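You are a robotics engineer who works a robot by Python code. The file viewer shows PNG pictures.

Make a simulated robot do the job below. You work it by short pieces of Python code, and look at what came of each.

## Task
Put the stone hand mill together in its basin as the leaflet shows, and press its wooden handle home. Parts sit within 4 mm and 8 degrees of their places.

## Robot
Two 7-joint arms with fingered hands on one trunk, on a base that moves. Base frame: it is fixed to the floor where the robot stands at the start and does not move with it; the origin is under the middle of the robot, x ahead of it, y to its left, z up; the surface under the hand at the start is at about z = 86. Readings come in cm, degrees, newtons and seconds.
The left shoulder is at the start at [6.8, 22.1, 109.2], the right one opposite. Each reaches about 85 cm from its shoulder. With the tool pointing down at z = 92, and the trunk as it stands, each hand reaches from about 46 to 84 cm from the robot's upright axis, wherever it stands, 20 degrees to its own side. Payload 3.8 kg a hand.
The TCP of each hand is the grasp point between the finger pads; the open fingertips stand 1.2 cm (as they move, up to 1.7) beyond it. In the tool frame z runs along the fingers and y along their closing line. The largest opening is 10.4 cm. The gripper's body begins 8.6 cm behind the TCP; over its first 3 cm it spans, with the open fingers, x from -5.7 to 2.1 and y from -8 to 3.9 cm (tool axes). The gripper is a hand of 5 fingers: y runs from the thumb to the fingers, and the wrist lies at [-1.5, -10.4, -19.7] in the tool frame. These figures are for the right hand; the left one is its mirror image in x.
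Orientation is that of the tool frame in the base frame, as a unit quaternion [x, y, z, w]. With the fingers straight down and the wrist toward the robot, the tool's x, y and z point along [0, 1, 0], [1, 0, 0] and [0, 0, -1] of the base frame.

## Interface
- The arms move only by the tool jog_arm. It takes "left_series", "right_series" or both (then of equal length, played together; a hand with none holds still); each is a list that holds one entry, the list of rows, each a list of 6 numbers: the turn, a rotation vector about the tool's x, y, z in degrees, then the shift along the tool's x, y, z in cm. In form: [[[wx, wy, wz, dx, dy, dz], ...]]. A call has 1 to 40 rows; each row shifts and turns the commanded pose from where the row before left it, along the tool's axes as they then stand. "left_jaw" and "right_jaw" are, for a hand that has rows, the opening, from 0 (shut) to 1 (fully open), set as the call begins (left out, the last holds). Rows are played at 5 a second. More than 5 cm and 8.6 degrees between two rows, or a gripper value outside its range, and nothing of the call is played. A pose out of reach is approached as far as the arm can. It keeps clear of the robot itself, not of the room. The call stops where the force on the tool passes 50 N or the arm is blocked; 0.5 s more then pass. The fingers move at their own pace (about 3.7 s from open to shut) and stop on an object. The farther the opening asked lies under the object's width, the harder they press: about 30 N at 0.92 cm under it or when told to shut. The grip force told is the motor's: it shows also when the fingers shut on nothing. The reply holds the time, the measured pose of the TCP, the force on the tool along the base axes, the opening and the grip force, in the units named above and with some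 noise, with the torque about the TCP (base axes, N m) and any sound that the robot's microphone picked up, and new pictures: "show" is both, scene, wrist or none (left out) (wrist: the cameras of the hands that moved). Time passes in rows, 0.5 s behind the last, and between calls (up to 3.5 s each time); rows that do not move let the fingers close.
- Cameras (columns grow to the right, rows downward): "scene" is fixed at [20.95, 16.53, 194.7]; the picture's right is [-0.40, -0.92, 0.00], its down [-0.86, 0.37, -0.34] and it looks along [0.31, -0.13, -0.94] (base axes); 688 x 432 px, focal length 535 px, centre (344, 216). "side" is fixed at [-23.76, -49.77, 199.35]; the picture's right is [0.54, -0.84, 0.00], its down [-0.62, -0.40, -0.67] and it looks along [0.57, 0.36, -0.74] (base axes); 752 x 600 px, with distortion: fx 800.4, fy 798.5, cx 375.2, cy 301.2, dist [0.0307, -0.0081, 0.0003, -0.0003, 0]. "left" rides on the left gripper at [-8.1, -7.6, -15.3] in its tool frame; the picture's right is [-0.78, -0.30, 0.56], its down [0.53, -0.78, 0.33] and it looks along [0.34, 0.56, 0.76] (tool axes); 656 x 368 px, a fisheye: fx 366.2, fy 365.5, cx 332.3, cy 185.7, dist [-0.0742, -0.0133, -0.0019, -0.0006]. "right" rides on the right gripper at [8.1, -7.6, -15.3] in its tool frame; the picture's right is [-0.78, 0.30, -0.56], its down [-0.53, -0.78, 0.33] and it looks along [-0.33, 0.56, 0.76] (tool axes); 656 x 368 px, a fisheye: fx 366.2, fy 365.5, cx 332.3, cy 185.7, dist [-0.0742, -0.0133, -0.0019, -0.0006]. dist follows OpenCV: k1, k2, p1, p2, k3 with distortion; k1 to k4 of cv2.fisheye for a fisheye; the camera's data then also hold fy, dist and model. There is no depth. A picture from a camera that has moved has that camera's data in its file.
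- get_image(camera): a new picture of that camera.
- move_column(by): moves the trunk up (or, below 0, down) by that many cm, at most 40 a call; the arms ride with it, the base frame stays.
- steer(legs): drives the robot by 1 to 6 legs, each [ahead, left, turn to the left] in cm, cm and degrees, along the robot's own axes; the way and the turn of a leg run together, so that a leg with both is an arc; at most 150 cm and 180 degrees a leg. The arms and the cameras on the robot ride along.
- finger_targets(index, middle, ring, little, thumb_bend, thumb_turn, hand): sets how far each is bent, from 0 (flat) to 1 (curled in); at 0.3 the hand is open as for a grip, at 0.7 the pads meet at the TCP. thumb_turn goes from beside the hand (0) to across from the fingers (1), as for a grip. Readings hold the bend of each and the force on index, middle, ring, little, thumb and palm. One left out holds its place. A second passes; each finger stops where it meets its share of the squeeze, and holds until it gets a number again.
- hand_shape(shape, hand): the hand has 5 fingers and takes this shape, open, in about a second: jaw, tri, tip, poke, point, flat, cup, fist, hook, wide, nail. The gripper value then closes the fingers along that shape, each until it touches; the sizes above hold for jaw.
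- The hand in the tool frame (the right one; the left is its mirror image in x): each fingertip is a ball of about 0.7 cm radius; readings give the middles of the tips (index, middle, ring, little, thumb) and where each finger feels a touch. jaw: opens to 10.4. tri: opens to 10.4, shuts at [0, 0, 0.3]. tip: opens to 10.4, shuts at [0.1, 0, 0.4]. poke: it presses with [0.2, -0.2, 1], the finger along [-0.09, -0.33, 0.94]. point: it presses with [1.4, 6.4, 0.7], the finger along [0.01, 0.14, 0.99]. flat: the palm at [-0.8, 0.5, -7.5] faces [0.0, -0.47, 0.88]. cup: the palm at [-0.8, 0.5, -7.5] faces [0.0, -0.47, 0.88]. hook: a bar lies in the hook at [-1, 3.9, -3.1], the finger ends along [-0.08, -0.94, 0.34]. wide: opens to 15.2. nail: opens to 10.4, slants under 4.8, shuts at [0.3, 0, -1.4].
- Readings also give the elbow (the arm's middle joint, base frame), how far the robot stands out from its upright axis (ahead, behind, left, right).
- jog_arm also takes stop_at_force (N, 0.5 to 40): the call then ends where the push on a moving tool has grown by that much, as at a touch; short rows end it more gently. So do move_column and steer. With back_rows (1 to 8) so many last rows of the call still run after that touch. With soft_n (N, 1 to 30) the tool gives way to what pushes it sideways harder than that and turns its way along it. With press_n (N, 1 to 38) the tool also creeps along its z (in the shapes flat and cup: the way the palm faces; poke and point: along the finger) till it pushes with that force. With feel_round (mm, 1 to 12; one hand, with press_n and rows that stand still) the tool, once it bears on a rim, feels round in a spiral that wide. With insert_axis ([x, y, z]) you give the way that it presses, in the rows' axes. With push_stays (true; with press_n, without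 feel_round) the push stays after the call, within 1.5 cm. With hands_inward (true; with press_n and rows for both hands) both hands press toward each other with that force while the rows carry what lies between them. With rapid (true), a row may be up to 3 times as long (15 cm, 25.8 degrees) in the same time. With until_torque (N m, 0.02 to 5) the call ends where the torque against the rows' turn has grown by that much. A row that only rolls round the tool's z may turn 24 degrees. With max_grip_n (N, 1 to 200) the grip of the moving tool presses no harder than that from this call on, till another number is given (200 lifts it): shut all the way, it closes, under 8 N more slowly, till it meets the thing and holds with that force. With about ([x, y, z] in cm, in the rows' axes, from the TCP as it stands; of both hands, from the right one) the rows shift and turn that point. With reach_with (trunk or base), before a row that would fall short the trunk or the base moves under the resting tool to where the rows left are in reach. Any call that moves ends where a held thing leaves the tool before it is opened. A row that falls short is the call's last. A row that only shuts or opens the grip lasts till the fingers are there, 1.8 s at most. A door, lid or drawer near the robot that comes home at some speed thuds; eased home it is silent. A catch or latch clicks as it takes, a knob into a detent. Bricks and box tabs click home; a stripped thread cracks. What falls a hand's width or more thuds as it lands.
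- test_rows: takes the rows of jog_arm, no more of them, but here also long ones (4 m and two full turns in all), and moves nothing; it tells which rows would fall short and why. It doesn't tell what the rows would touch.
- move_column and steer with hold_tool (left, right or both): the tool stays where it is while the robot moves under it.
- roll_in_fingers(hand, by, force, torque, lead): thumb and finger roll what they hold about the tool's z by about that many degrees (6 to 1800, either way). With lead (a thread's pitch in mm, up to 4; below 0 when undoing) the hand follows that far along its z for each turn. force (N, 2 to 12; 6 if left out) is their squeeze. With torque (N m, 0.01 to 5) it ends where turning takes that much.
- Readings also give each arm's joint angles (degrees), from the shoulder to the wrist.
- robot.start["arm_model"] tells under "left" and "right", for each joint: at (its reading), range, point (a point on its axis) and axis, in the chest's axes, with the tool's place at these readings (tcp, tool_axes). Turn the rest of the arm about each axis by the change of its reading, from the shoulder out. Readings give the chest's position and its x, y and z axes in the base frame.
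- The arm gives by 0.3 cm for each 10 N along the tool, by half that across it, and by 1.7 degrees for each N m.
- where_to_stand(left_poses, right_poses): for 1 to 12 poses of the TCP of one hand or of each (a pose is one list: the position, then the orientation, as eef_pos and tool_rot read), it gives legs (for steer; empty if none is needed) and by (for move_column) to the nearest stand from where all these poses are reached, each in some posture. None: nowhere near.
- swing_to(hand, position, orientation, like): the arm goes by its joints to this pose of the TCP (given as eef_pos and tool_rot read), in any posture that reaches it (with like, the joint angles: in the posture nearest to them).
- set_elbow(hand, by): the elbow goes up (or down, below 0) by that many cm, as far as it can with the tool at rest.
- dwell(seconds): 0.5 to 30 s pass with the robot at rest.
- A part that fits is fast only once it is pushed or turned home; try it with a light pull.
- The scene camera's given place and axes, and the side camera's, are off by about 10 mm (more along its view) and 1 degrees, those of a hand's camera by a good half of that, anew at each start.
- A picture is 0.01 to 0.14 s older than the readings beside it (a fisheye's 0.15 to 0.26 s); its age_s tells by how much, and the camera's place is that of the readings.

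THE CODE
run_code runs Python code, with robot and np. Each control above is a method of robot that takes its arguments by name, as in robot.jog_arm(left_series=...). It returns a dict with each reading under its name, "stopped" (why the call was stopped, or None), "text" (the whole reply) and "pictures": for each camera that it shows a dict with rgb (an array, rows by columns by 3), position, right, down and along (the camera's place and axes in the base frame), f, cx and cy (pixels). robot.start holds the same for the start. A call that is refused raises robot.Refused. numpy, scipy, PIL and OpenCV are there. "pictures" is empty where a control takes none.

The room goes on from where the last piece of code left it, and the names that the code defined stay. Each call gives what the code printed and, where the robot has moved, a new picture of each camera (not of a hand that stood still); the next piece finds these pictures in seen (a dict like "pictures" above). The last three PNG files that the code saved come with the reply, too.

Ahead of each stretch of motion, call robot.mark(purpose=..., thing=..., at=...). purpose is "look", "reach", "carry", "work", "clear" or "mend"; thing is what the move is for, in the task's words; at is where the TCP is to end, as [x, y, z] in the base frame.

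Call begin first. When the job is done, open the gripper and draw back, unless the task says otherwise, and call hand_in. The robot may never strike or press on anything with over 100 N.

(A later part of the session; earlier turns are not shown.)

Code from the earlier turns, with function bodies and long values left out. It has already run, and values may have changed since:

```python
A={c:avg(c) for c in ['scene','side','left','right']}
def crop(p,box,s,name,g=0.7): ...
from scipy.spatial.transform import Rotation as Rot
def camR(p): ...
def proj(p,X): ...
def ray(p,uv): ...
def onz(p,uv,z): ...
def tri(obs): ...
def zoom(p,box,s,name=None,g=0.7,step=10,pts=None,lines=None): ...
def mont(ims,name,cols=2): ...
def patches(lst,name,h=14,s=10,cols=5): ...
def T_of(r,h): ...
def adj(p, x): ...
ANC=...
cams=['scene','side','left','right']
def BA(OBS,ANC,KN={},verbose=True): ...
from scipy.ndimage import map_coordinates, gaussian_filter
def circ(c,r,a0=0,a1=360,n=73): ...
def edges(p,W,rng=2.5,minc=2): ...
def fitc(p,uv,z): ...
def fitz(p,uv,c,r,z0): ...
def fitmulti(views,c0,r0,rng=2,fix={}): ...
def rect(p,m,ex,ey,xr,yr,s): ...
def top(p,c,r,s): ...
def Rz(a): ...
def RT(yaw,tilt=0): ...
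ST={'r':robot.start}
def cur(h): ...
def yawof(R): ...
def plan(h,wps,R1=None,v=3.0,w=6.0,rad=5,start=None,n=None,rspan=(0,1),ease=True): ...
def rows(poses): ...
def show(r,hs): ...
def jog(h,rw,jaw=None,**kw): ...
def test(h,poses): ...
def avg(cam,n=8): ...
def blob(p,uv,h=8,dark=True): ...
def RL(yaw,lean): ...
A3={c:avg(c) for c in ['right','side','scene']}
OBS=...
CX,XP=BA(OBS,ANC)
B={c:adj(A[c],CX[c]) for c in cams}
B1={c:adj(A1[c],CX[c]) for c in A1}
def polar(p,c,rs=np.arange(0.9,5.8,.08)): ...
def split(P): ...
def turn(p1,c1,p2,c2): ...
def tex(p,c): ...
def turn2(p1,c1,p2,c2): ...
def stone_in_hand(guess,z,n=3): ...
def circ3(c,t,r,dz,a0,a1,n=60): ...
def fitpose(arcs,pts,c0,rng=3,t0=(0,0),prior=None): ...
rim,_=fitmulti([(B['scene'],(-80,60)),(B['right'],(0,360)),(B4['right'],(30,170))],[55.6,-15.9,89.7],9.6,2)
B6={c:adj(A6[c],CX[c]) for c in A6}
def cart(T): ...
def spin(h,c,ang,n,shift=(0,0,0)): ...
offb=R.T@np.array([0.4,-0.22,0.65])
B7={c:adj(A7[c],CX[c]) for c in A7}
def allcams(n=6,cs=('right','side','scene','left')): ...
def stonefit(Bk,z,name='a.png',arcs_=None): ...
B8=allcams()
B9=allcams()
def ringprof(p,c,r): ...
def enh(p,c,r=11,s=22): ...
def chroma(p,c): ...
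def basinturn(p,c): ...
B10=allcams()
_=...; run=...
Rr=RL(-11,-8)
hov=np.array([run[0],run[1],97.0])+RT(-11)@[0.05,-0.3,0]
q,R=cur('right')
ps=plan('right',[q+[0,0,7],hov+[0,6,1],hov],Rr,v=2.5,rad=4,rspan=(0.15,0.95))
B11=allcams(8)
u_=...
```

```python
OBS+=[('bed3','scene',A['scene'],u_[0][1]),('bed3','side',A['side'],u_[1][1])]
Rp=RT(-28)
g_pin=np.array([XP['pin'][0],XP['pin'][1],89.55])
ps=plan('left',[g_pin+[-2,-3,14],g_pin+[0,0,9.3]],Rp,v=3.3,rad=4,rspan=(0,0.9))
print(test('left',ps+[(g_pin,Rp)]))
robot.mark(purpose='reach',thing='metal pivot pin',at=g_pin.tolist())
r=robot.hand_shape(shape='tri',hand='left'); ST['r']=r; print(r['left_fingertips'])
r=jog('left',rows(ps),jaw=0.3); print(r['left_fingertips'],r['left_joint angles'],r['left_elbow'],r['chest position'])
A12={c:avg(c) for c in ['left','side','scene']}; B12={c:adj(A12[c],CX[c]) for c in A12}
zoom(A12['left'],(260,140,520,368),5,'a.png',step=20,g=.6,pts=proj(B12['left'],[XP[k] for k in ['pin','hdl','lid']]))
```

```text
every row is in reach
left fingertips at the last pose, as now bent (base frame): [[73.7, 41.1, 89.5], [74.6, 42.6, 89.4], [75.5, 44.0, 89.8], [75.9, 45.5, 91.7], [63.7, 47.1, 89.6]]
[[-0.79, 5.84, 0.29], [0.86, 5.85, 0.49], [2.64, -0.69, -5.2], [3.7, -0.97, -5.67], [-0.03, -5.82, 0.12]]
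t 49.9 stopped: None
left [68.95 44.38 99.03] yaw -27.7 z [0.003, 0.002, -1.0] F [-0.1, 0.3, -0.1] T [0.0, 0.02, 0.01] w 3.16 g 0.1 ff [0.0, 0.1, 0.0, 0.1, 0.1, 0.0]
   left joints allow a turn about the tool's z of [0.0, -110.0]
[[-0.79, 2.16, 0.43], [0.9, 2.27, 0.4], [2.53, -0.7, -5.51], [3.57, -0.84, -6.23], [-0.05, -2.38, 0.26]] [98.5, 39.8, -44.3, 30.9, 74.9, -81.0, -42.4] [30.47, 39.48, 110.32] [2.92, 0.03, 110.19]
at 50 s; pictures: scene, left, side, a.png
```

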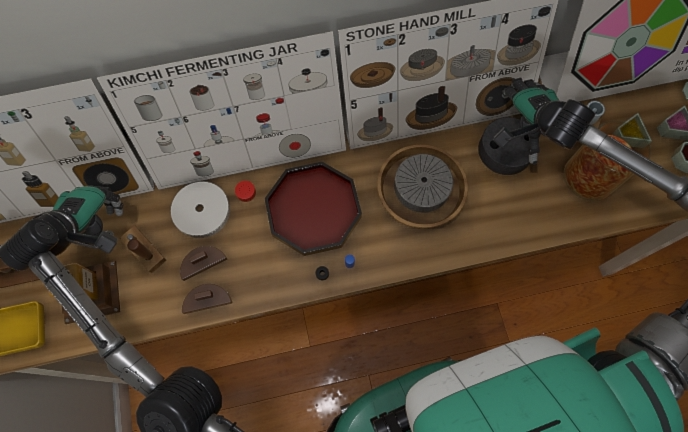

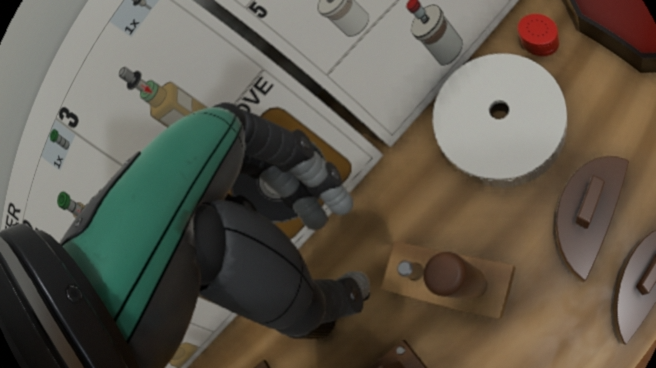

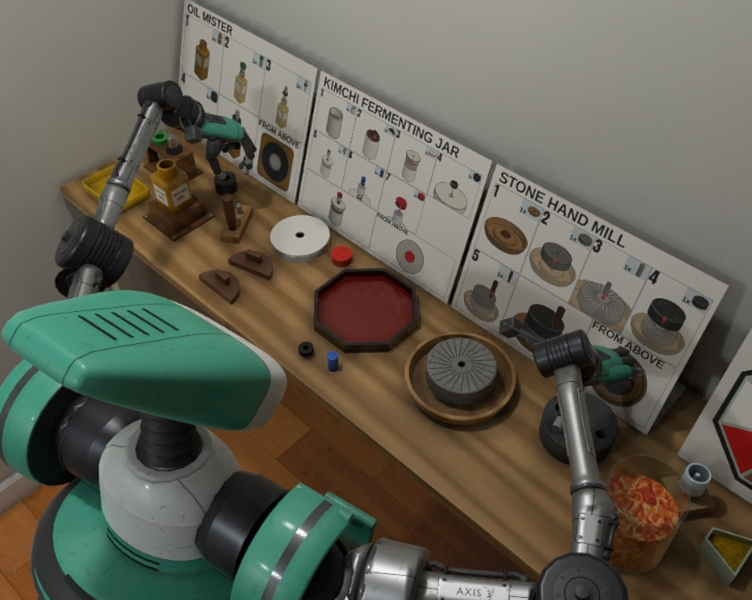

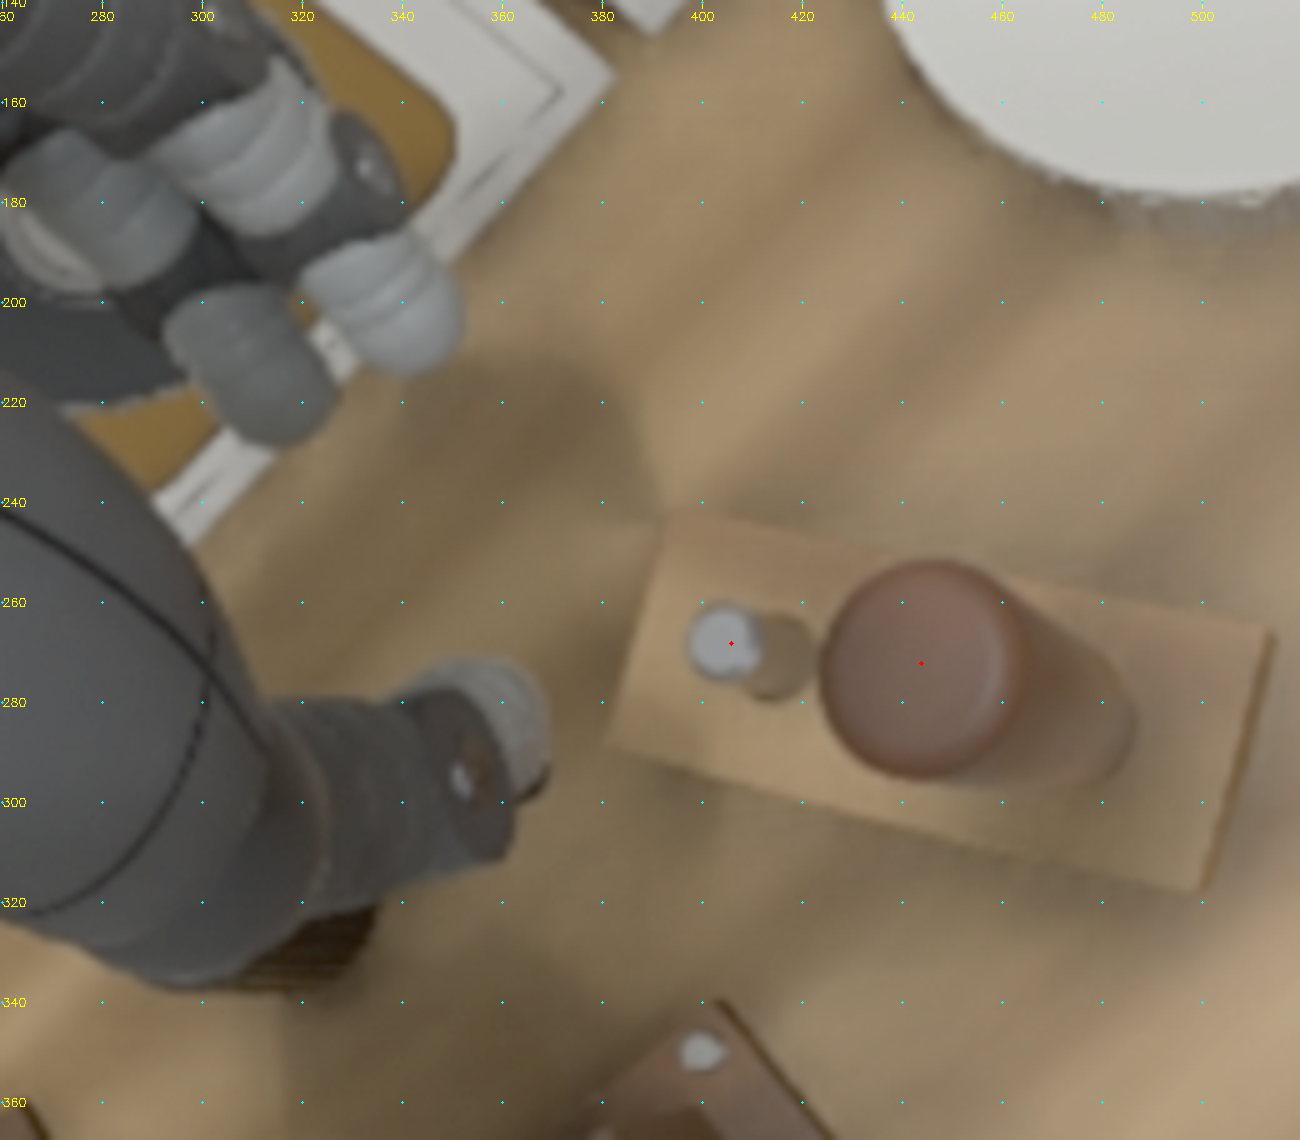

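```python
q,R=cur('left'); tips=q+np.array(r['left_fingertips'])@R.T
print(proj(B12['left'],tips))
OBS+=[('pin','left',A12['left'],(404.3,267.8)),('hdl','left',A12['left'],(443.3,272.7)),('lid','left',A12['left'],blob(A12['left'],(499,110),17))]
uf=blob(B11['right'],(231,225),26); uh=blob(B11['right'],(315,278),17); print(uf,uh)
def raw(p,c,CXo):
    x=CXo[c]; R2=camR(p); R=Rot.from_rotvec(x[:3]).as_matrix().T@R2; q=dict(p); q['right'],q['down'],q['along']=R; q['position']=p['position']-x[3:]@R; return q
A11={c:raw(B11[c],c,CX) for c in B11}
OBS+=[('feed','right',A11['right'],uf),('hh','right',A11['right'],uh),('fa','right',A11['right'],(319,122)),('fh','right',A11['right'],(354.8,153.3))]
CXold=CX
CX,XP=BA(OBS,ANC)
B12={c:adj(A12[c],CX[c]) for c in A12}; B11={c:adj(A11[c],CX[c]) for c in A11}
print('block corner',tri([(B12['scene'],(148.3,270.6)),(B12['side'],(219,234.3)),(B12['left'],(499,318))]))
print('pin dia',np.linalg.norm(np.diff(onz(B12['left'],[(405,259.6),(403.5,276)],XP['pin'][2]),axis=0)),'hdl dia',np.linalg.norm(np.diff(onz(B12['left'],[(446,251.3),(444,295.5)],XP['hdl'][2]-.2),axis=0)))
for k,pp,rr in [('hh',B11['right'],.8),('feed',B11['right'],1.0),('bed2',adj(A3['right'],CX['right']),.62)]:
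    print(k,fitc(pp,edges(pp,circ(XP[k],rr),4),XP[k][2]))
mont([zoom(A12['side'],(195,130,275,250),8,pts=proj(B12['side'],tips)),zoom(A12['scene'],(80,180,180,280),8,pts=proj(B12['scene'],tips))],'a.png')
```

```text
[[337.18 205.27]
 [312.09 219.18]
 [217.75 259.26]
 [191.04 268.62]
 [351.59 287.99]]
[230.92 225.74] [315.57 279.42]
scene [-0.12  0.59 -0.35] [0.53 0.48 1.08]
side [-0.28  0.2  -0.02] [-0.03 -0.72  0.47]
left [ 0.31 -0.05  0.42] [-0.01  0.47  0.52]
right [-0.    0.13 -0.17] [ 0.12  0.28 -0.73]
a2 [ 73.49 -22.38 104.84] [0.2  0.11 0.27] [('scene', [-0.0, 0.1]), ('right', [0.1, -0.0])]
a3 [ 71.4  -32.25 103.7 ] [0.14 0.09 0.2 ] [('scene', [-0.2, 0.0]), ('side', [-0.0, -0.1]), ('right', [0.2, 0.4])]
a5 [ 71.51 -13.12  93.41] [0.15 0.09 0.22] [('scene', [0.0, -0.2]), ('side', [-0.2, 0.1]), ('right', [0.1, 0.0])]
air [ 55.05 -55.86  93.32] [0.13 0.11 0.21] [('scene', [-0.2, -0.1]), ('side', [0.1, -0.0]), ('right', [-0.0, 0.5])]
bed [ 41.81 -34.33  89.59] [0.11 0.09 0.19] [('scene', [0.3, 0.2]), ('side', [-0.2, 0.2]), ('right', [0.2, -0.7])]
bed2 [ 39.03 -39.94  89.58] [0.1  0.09 0.17] [('right', [-0.1, 0.4]), ('scene', [-0.1, -0.0]), ('right', [0.1, -0.2]), ('side', [-0.1, -0.1])]
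bed3 [ 55.6  -15.76  91.69] [0.13 0.09 0.21] [('scene', [0.0, -0.0]), ('side', [-0.0, 0.0])]
blue [46.73  4.94 89.4 ] [0.13 0.1  0.21] [('scene', [-0.0, -0.2]), ('side', [-0.0, 0.0]), ('left', [0.1, 0.2])]
fa [ 66.77 -37.11  92.5 ] [0.12 0.09 0.18] [('scene', [0.2, -0.1]), ('side', [0.1, -0.0]), ('right', [0.1, 0.2]), ('right', [-0.7, -0.7]), ('right', [-0.0, 0.3])]
feed [ 57.28 -33.54  90.57] [0.1  0.08 0.16] [('scene', [-0.1, 0.1]), ('right', [0.0, 0.1]), ('right', [-0.3, -1.1]), ('side', [0.1, -0.1]), ('right', [-0.4, -0.1]), ('right', [0.5, 0.9]), ('right', [0.1, 0.2])]
fh [ 66.   -41.    92.52] [0.12 0.1  0.17] [('scene', [-0.3, -0.2]), ('side', [0.1, -0.0]), ('right', [0.4, 0.5]), ('right', [-0.5, -1.0]), ('right', [-0.0, 0.8])]
hdl [64.34 42.47 95.94] [0.17 0.13 0.25] [('scene', [0.0, 0.2]), ('side', [0.0, -0.0]), ('left', [-0.1, -0.1])]
hh [ 55.93 -40.8   90.6 ] [0.1  0.09 0.16] [('side', [-0.1, -0.2]), ('scene', [-0.1, -0.0]), ('right', [0.1, 0.6]), ('right', [0.0, -0.1])]
k6 [ 80.16  15.99 102.74] [0.18 0.11 0.23] [('scene', [0.0, -0.1]), ('side', [-0.1, 0.2]), ('left', [-0.2, -0.0])]
k7 [77.97 10.22 99.53] [0.17 0.1  0.22] [('scene', [0.0, -0.1]), ('side', [-0.0, -0.0]), ('left', [0.1, 0.1])]
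k8 [79.05 25.38 94.01] [0.2  0.13 0.27] [('scene', [0.0, -0.1]), ('side', [-0.0, -0.1]), ('left', [0.3, 0.2])]
kdot [74.27  5.79 90.59] [0.16 0.1  0.22] [('scene', [0.1, -0.2]), ('side', [-0.1, -0.0]), ('left', [0.1, 0.3]), ('right', [0.1, -0.1])]
lid [70.24 29.54 87.72] [0.14 0.11 0.2 ] [('scene', [0.1, -0.0]), ('side', [0.0, 0.1]), ('left', [-0.3, 0.0]), ('left', [-0.0, 0.0])]
oct [ 63.54 -66.81  99.95] [0.16 0.22 0.2 ] [('right', [-0.3, -0.4]), ('scene', [0.2, 0.1])]
pin [68.99 44.28 89.75] [0.18 0.13 0.28] [('scene', [-0.0, -0.1]), ('side', [0.2, -0.1]), ('left', [0.2, 0.3])]
red [70.46 19.3  87.52] [0.17 0.12 0.25] [('scene', [-0.1, 0.2]), ('side', [-0.1, 0.3]), ('left', [0.0, -0.7]), ('right', [0.1, -0.7])]
ring [46.87 10.99 87.6 ] [0.14 0.1  0.22] [('scene', [0.1, 0.2]), ('side', [0.1, -0.1]), ('left', [-0.1, -0.1])]
ten [ 55.7  -15.9   89.21] [0.12 0.08 0.18] [('scene', [0.1, 0.3]), ('side', [-0.0, 0.3]), ('right', [0.3, -0.3]), ('left', [-0.2, -0.4]), ('right', [-0.2, -0.2])]
[[0.8, -1.5], [0.4, -0.0], [0.1, -0.6], [0.1, -1.2], [0.6, 0.7], [0.9, 1.7], [0.9, 0.2], [0.1, 1.0]]
block corner (array([61.27, 43.31, 87.85]), [array([-0.2, -0.1]), array([0. , 0.1]), array([ 0.4, -0. ])])
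pin dia 1.2013525174828346 hdl dia 2.315103468956425
hh [ 55.95 -40.82   0.8 ]
feed [ 57.31 -33.56   1.06]
bed2 [ 39.05 -39.95   0.62]
at 50 s; pictures: a.png
```

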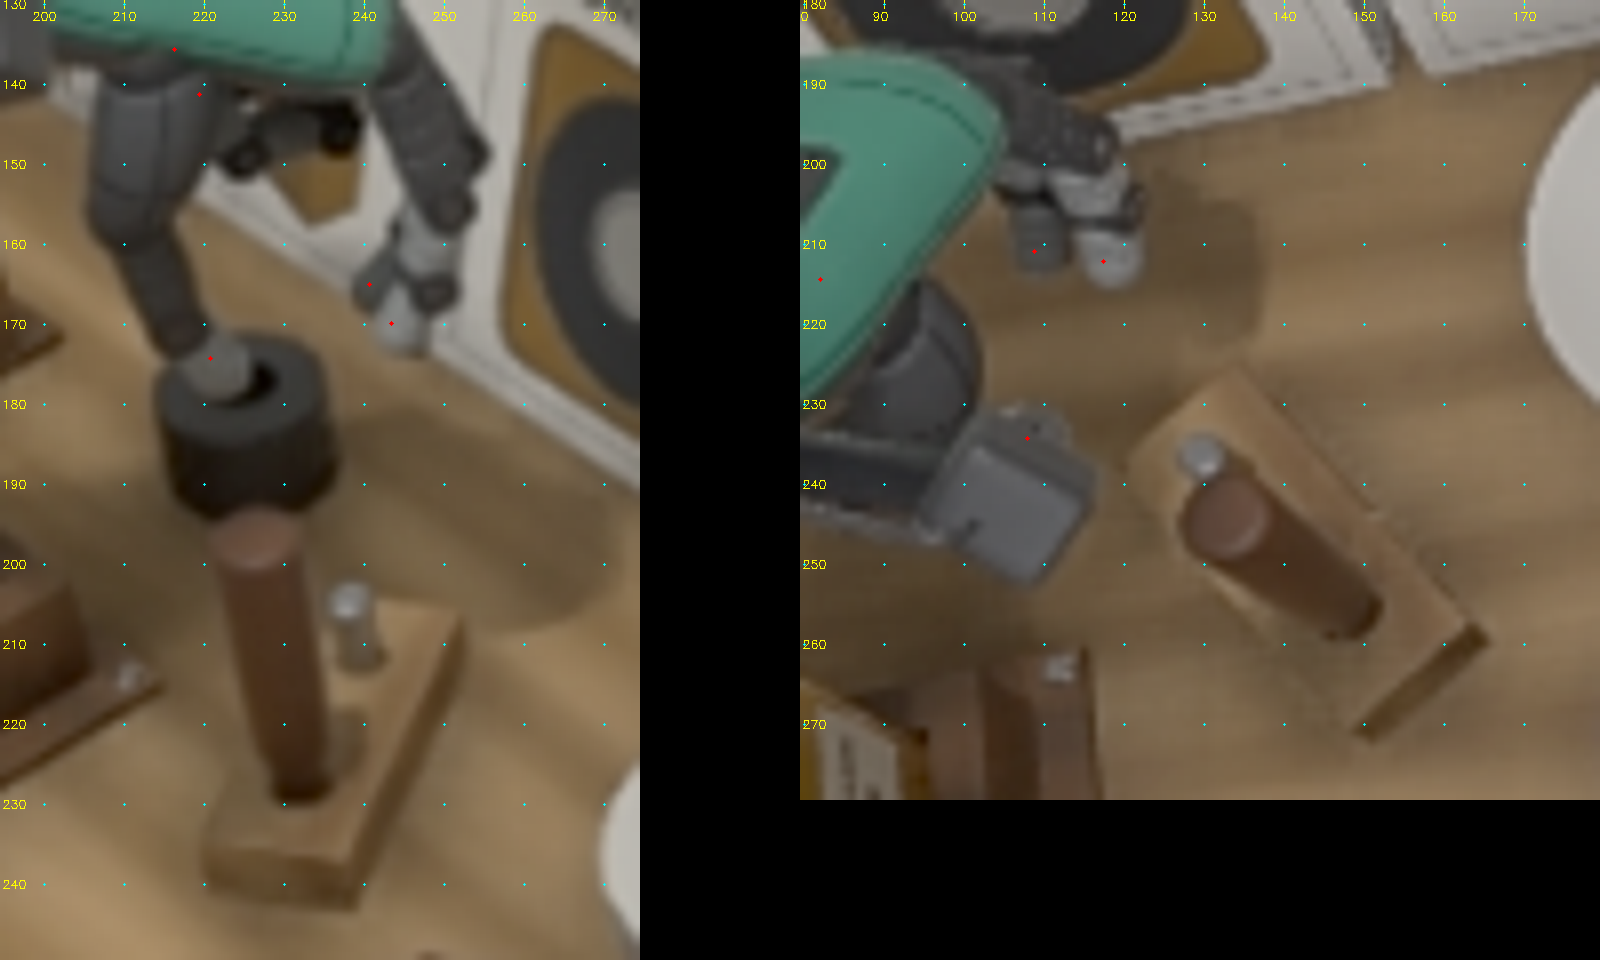

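```python
g_pin=np.array([XP['pin'][0],XP['pin'][1],89.35])-Rp@[0,0.15,0]
ps=plan('left',[g_pin],Rp,v=1.5)
r=jog('left',rows(ps),jaw=0.26,stop_at_force=4); print(r['left_fingertips'],g_pin)
A13={c:avg(c) for c in ['left','side','scene']}; B13={c:adj(A13[c],CX[c]) for c in A13}
q,R=cur('left'); tips=q+np.array(r['left_fingertips'])@R.T
mont([zoom(A13['left'],(270,170,410,320),5,step=20,g=.6,pts=proj(B13['left'],np.r_[tips,[XP['pin']]])),zoom(A13['side'],(205,160,275,240),9,pts=proj(B13['side'],np.r_[tips,[XP['pin']]]))],'a.png')
```

```text
t 54.3 stopped: None
left [68.92 44.26 89.65] yaw -28.0 z [0.0, 0.0, -1.0] F [0.2, 0.4, 0.3] T [-0.01, 0.0, -0.01] w 2.75 g 0.0 ff [0.0, 0.1, 0.1, 0.0, 0.0, 0.0]
   left joints allow a turn about the tool's z of [0.0, -120.0]
[[-0.87, 2.11, 0.44], [0.97, 2.11, 0.39], [2.53, -0.7, -5.51], [3.55, -0.79, -6.13], [-0.04, -2.2, 0.28]] [68.86 44.35 89.35]
at 54 s; pictures: scene, left, side, a.png
```

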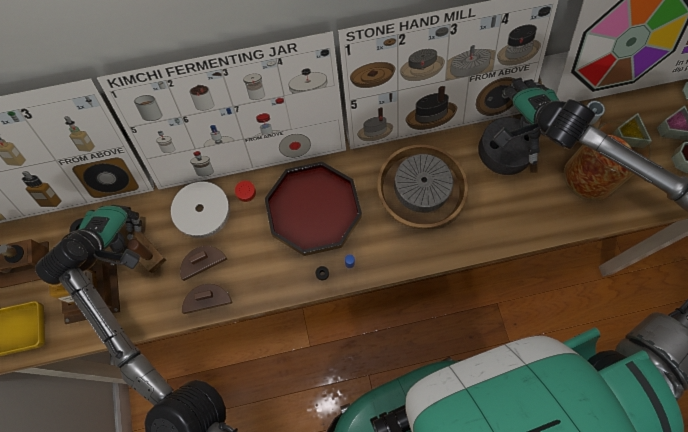

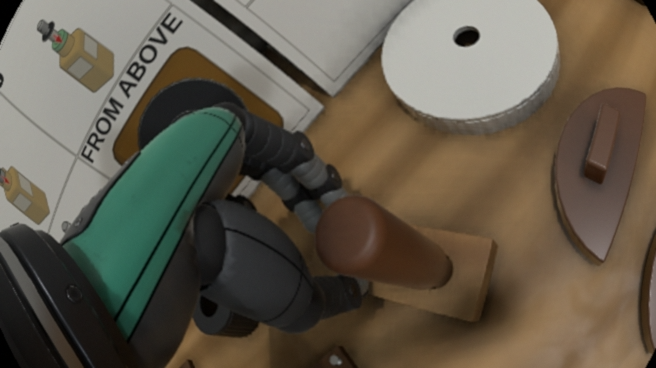

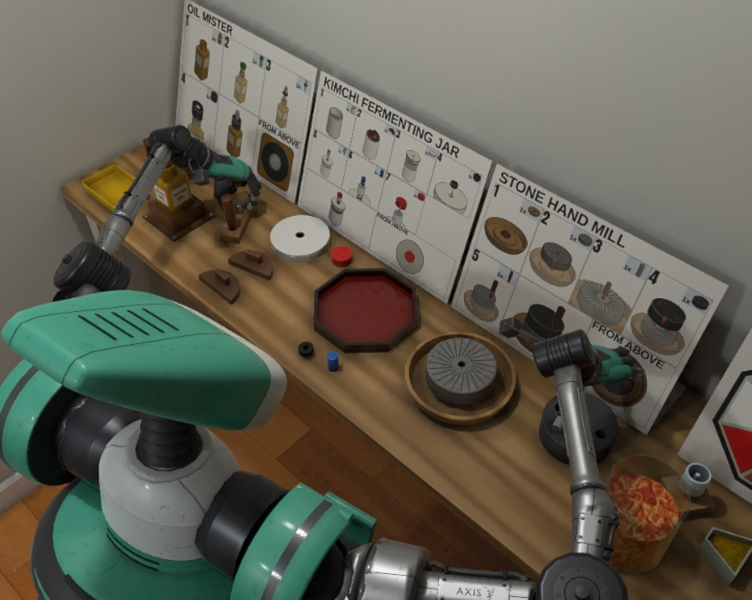

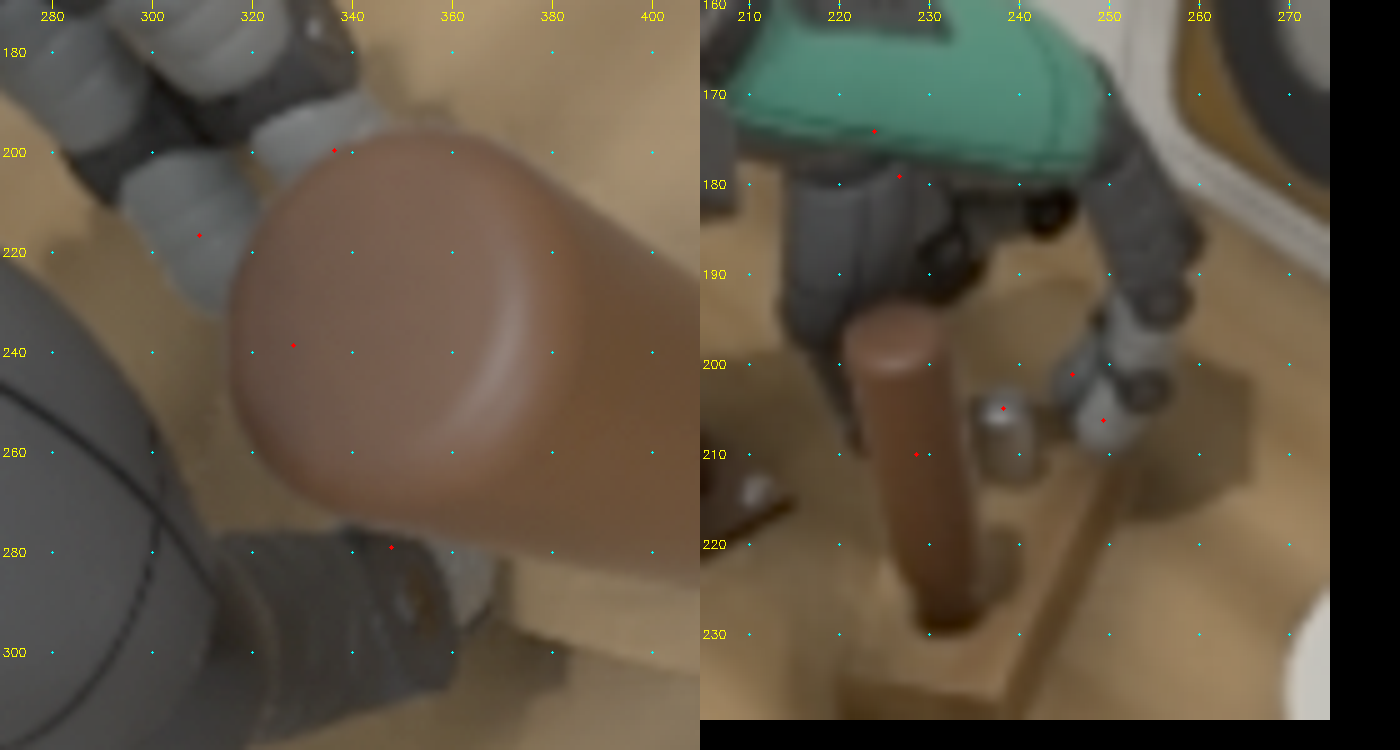

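```python
HC={}
for h in ['left','right']:
    q,R=T_of(robot.start,h); p=robot.start['pictures'][h]; HC[h]=(R.T@(p['position']-q),camR(p)@R)
print(HC['left'][0],HC['right'][0])
def settled(h,p=None):
    p=p or robot.get_image(camera=h)['pictures'][h]; R=camR(p).T@HC[h][1]; return p['position']-R@HC[h][0],R
print('settled now',settled('left')[0],'hover',settled('left',A12['left'])[0])
print('lid',proj(B13['left'],XP['lid']),blob(A13['left'],(466,36),22),'hdl',proj(B13['left'],XP['hdl']))
q,R=settled('left'); d=g_pin-q; print(d)
```

```text
[ -8.1   -7.69 -15.29] [  8.28  -7.59 -15.36]
settled now [68.85 44.39 89.56] hover [69.04 44.37 98.98]
lid [[464.58  33.56]] [466.34  36.16] hdl [[342.   225.43]]
[ 0.01 -0.04 -0.21]
at 54 s; pictures: none, as the robot has not moved
```

```python
r=jog('left',[[0,0,0,0,-0.08,0.3],[0]*6,[0]*6,[0]*6,[0]*6],jaw=0.0,max_grip_n=12); print(r['left_fingertips'],r['left_bend'])
A14={c:avg(c,4) for c in ['left','side']}; B14={c:adj(A14[c],CX[c]) for c in A14}
q,R=cur('left'); tips=q+np.array(r['left_fingertips'])@R.T
mont([zoom(A14['left'],(270,170,410,320),5,step=20,g=.6),zoom(A14['side'],(205,160,275,240),9,pts=proj(B14['side'],np.r_[tips,[XP['pin']]]))],'a.png')
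```

```text
t 55.8 stopped: None
left [68.82 44.44 89.32] yaw -28.0 z [0.0, 0.0, -1.0] F [-0.1, 0.2, 0.1] T [0.02, 0.0, 0.03] w 0.36 g 8.7 ff [3.1, 5.0, 0.0, 0.0, 7.7, 0.0]
   left_mean force [-0.22, 0.36, 0.7]
   left_touch [[-0.48, 0.59, 0.37], [0.42, 0.62, 0.51], None, None, [0.03, -0.51, 0.34]]
   right_mean force [0.06, 0.1, 0.17]
   left joints allow a turn about the tool's z of [0.0, -120.0]
[[-0.9, 0.86, 0.47], [0.94, 0.87, 0.33], [2.54, -0.65, -5.67], [3.65, -0.79, -6.27], [-0.1, -0.89, 0.31]] [0.68, 0.69, 0.96, 0.97, 0.69, 1.0]
at 56 s; pictures: scene, left, side, a.png
```

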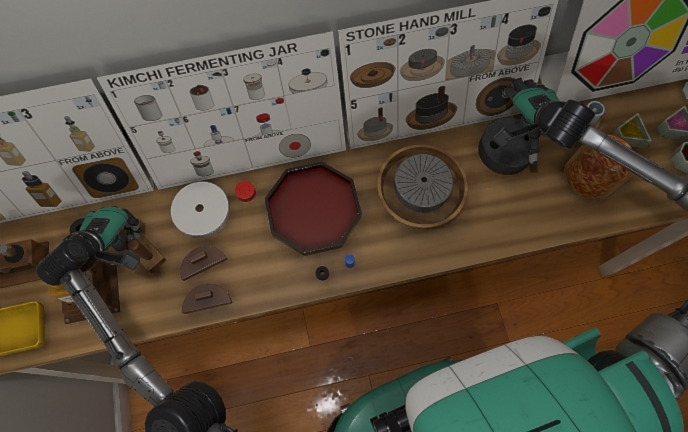

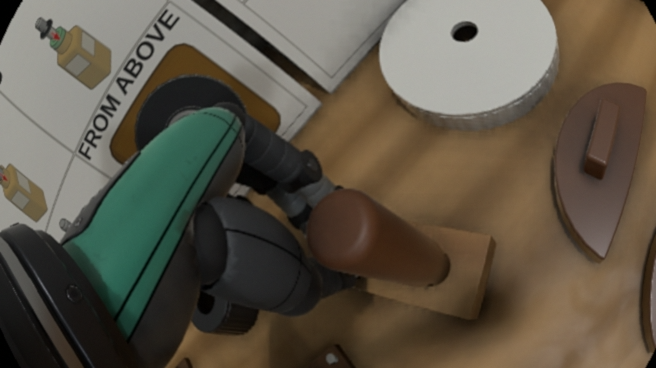

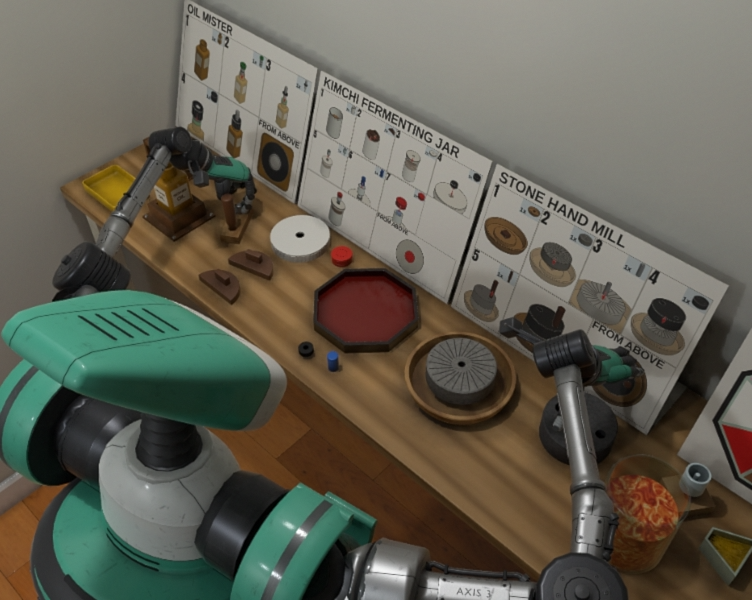

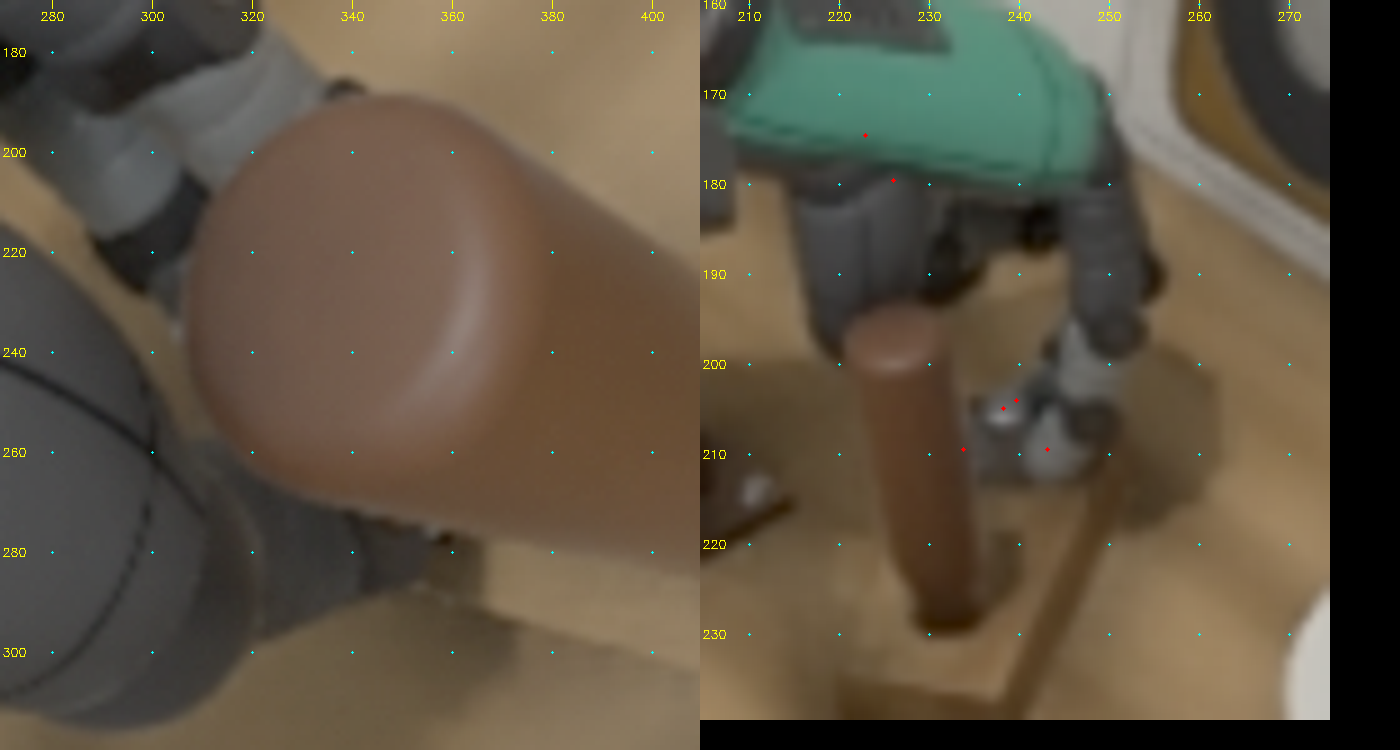

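```python
Rq=RT(-45); hole=XP['bed3'].copy()
t_pin=np.array([hole[0],hole[1],96.0])-Rq@[0,0.13,0]
q,R=cur('left')
up=[(q+[0,0,z],R) for z in [0,0.3,0.8,1.5,2.4,3.6]]
ps=up+plan('left',[q+[0,0,13.5],[57,-9,101],t_pin+[0,0,2.5],t_pin],Rq,v=3.6,rad=5,start=up[-1],rspan=(0.2,0.9))[1:]
print(len(ps),test('left',ps))
robot.mark(purpose='carry',thing='metal pivot pin',at=(t_pin-[0,0,2.9]).tolist())
r=jog('left',rows(ps)); print(r['left_fingertips'],t_pin)
A15={c:avg(c) for c in cams}; B15={c:adj(A15[c],CX[c]) for c in A15}
q,R=cur('left'); print(settled('left')[0])
def pinlines(q,R,c=(0,0.13),z0=-0.45,z1=3.1,r=.6): return [q+circ([c[0],c[1],z],r)@R.T for z in (z0,z1)]
Ls=pinlines(q,R)+[circ(hole,.62)]
mont([zoom(A15['left'],(290,190,410,310),6,step=20,g=.6,lines=[proj(B15['left'],L) for L in Ls]),zoom(A15['side'],(430,320,495,385),11,lines=[proj(B15['side'],L) for L in Ls]),zoom(A15['left'],(290,190,410,310),6,step=20,g=.6),zoom(A15['right'],(0,60,120,180),6,lines=[proj(B15['right'],L) for L in Ls],step=20)],'a.png')
```

```text
28 every row is in reach
left fingertips at the last pose, as now bent (base frame): [[55.3, -17.0, 95.4], [56.6, -15.7, 95.4], [56.6, -13.4, 101.5], [57.3, -12.6, 102.1], [54.6, -15.1, 95.5]]
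t 61.8 stopped: None
left [ 55.31 -15.68  95.86] yaw -45.0 z [-0.003, 0.001, -1.0] F [-0.1, 0.3, -0.9] T [0.05, 0.0, 0.0] w 0.21 g 12.5 ff [5.8, 7.8, 0.1, 0.0, 11.3, 0.1]
   left_touch [[-0.51, 0.57, 0.36], [0.48, 0.5, 0.46], None, None, [-0.03, -0.41, 0.23]]
   left joints allow a turn about the tool's z of [70.0, -80.0]
[[-0.9, 0.86, 0.36], [0.77, 0.75, 0.37], [2.51, -0.35, -6.65], [3.7, -0.67, -7.04], [-0.1, -0.89, 0.31]] [ 55.51 -15.66  96.  ]
[ 55.27 -15.71  95.94]
at 62 s; pictures: scene, left, side, a.png
```

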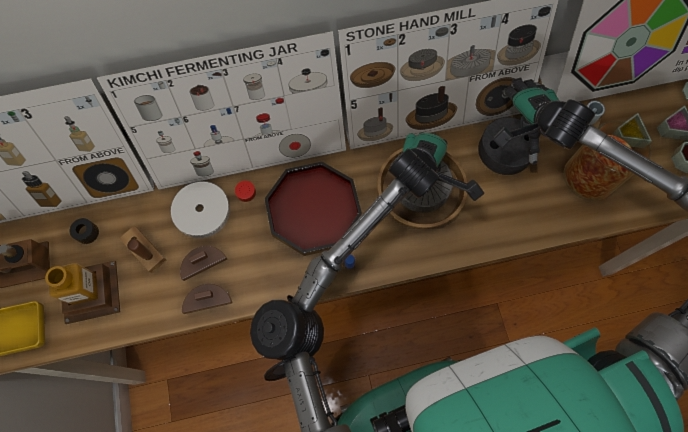

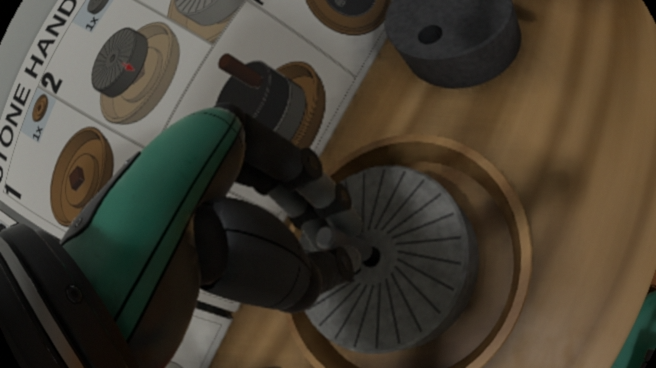

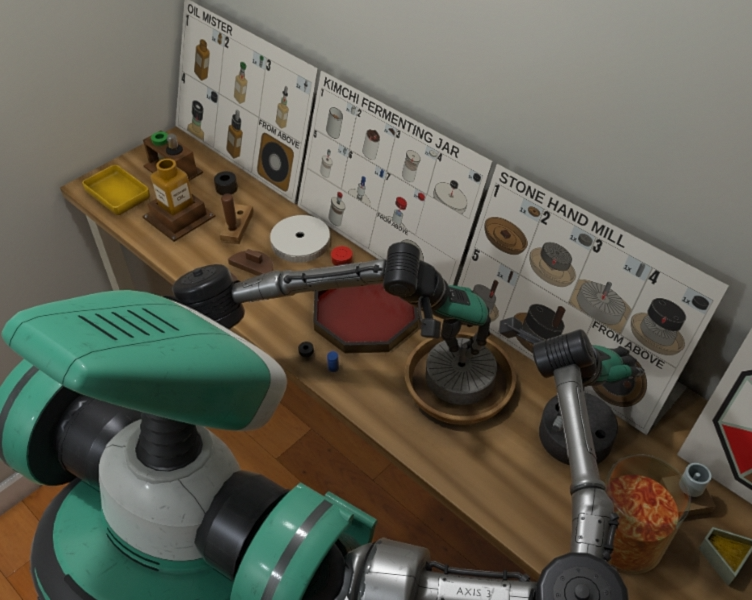

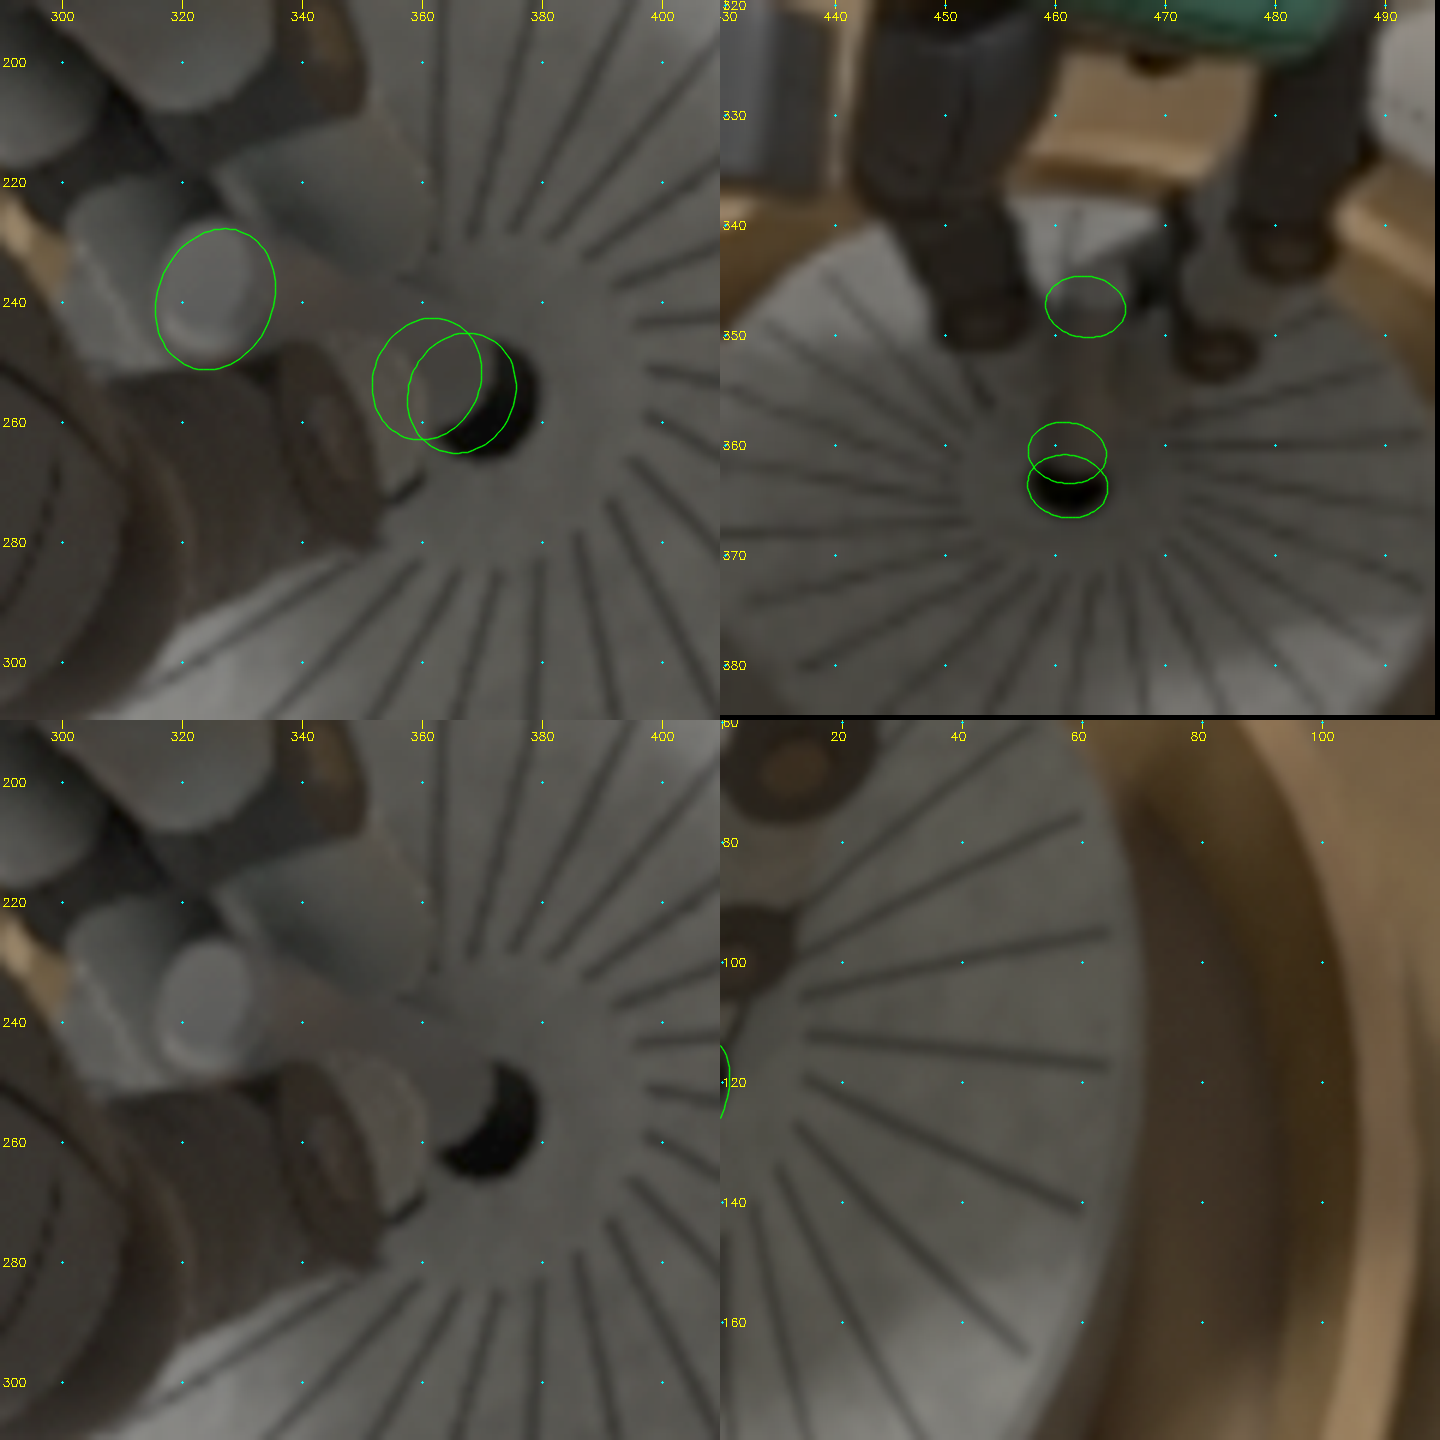

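```python
p=B15['left']; q,R=settled('left',A15['left'])
tip=onz(p,(363.3,251.7),q[2]-3.35); ptop=onz(p,(324,237.5),q[2]+0.5); hl=onz(p,(370,256),91.65)
print(R.T@(tip-q),R.T@(ptop-q),tip,hl,hl-tip)
d=hl-tip; q,R=cur('left')
ps=[(q,R),(q+[d[0],d[1],-0.25],R)]+[(q+[d[0],d[1],-z],R) for z in np.arange(0.45,2.7,0.2)]
r=jog('left',rows(ps),stop_at_force=2.5); print(cur('left')[0]-q)
A16={c:avg(c,5) for c in ['left','side']}; B16={c:adj(A16[c],CX[c]) for c in A16}
mont([zoom(A16['left'],(290,190,410,310),6,step=20,g=.5),zoom(A16['side'],(430,320,495,385),11,g=.5)],'a.png')
```

```text
[-0.06  0.17  3.35] [ 0.01  0.19 -0.5 ] [ 55.34 -15.87  92.59] [ 55.37 -15.77  91.65] [ 0.02  0.1  -0.94]
t 64.2 stopped: stopped in row 10 (left hand): the force on the tool changed by as much as was asked; the commanded pose now lies on the row's line, as far along as the tool got
left [ 55.54 -15.62  94.34] yaw -45.0 z [-0.003, 0.001, -1.0] F [0.2, 0.0, -0.2] T [0.0, -0.01, -0.03] w 0.3 g 12.3 ff [6.4, 7.6, 0.0, 0.0, 11.5, 0.0]
   left_touch [[-0.59, 0.48, 0.18], [0.39, 0.5, 0.43], None, None, [-0.11, -0.39, 0.28]]
   left joints allow a turn about the tool's z of [70.0, -80.0]
   stopped in row 10 (left hand) the force on the tool changed by as much as was asked; the commanded pose now lies on the row's line, as far along as the tool got
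[ 0.23  0.06 -1.52]
at 64 s; pictures: scene, left, side, a.png
```

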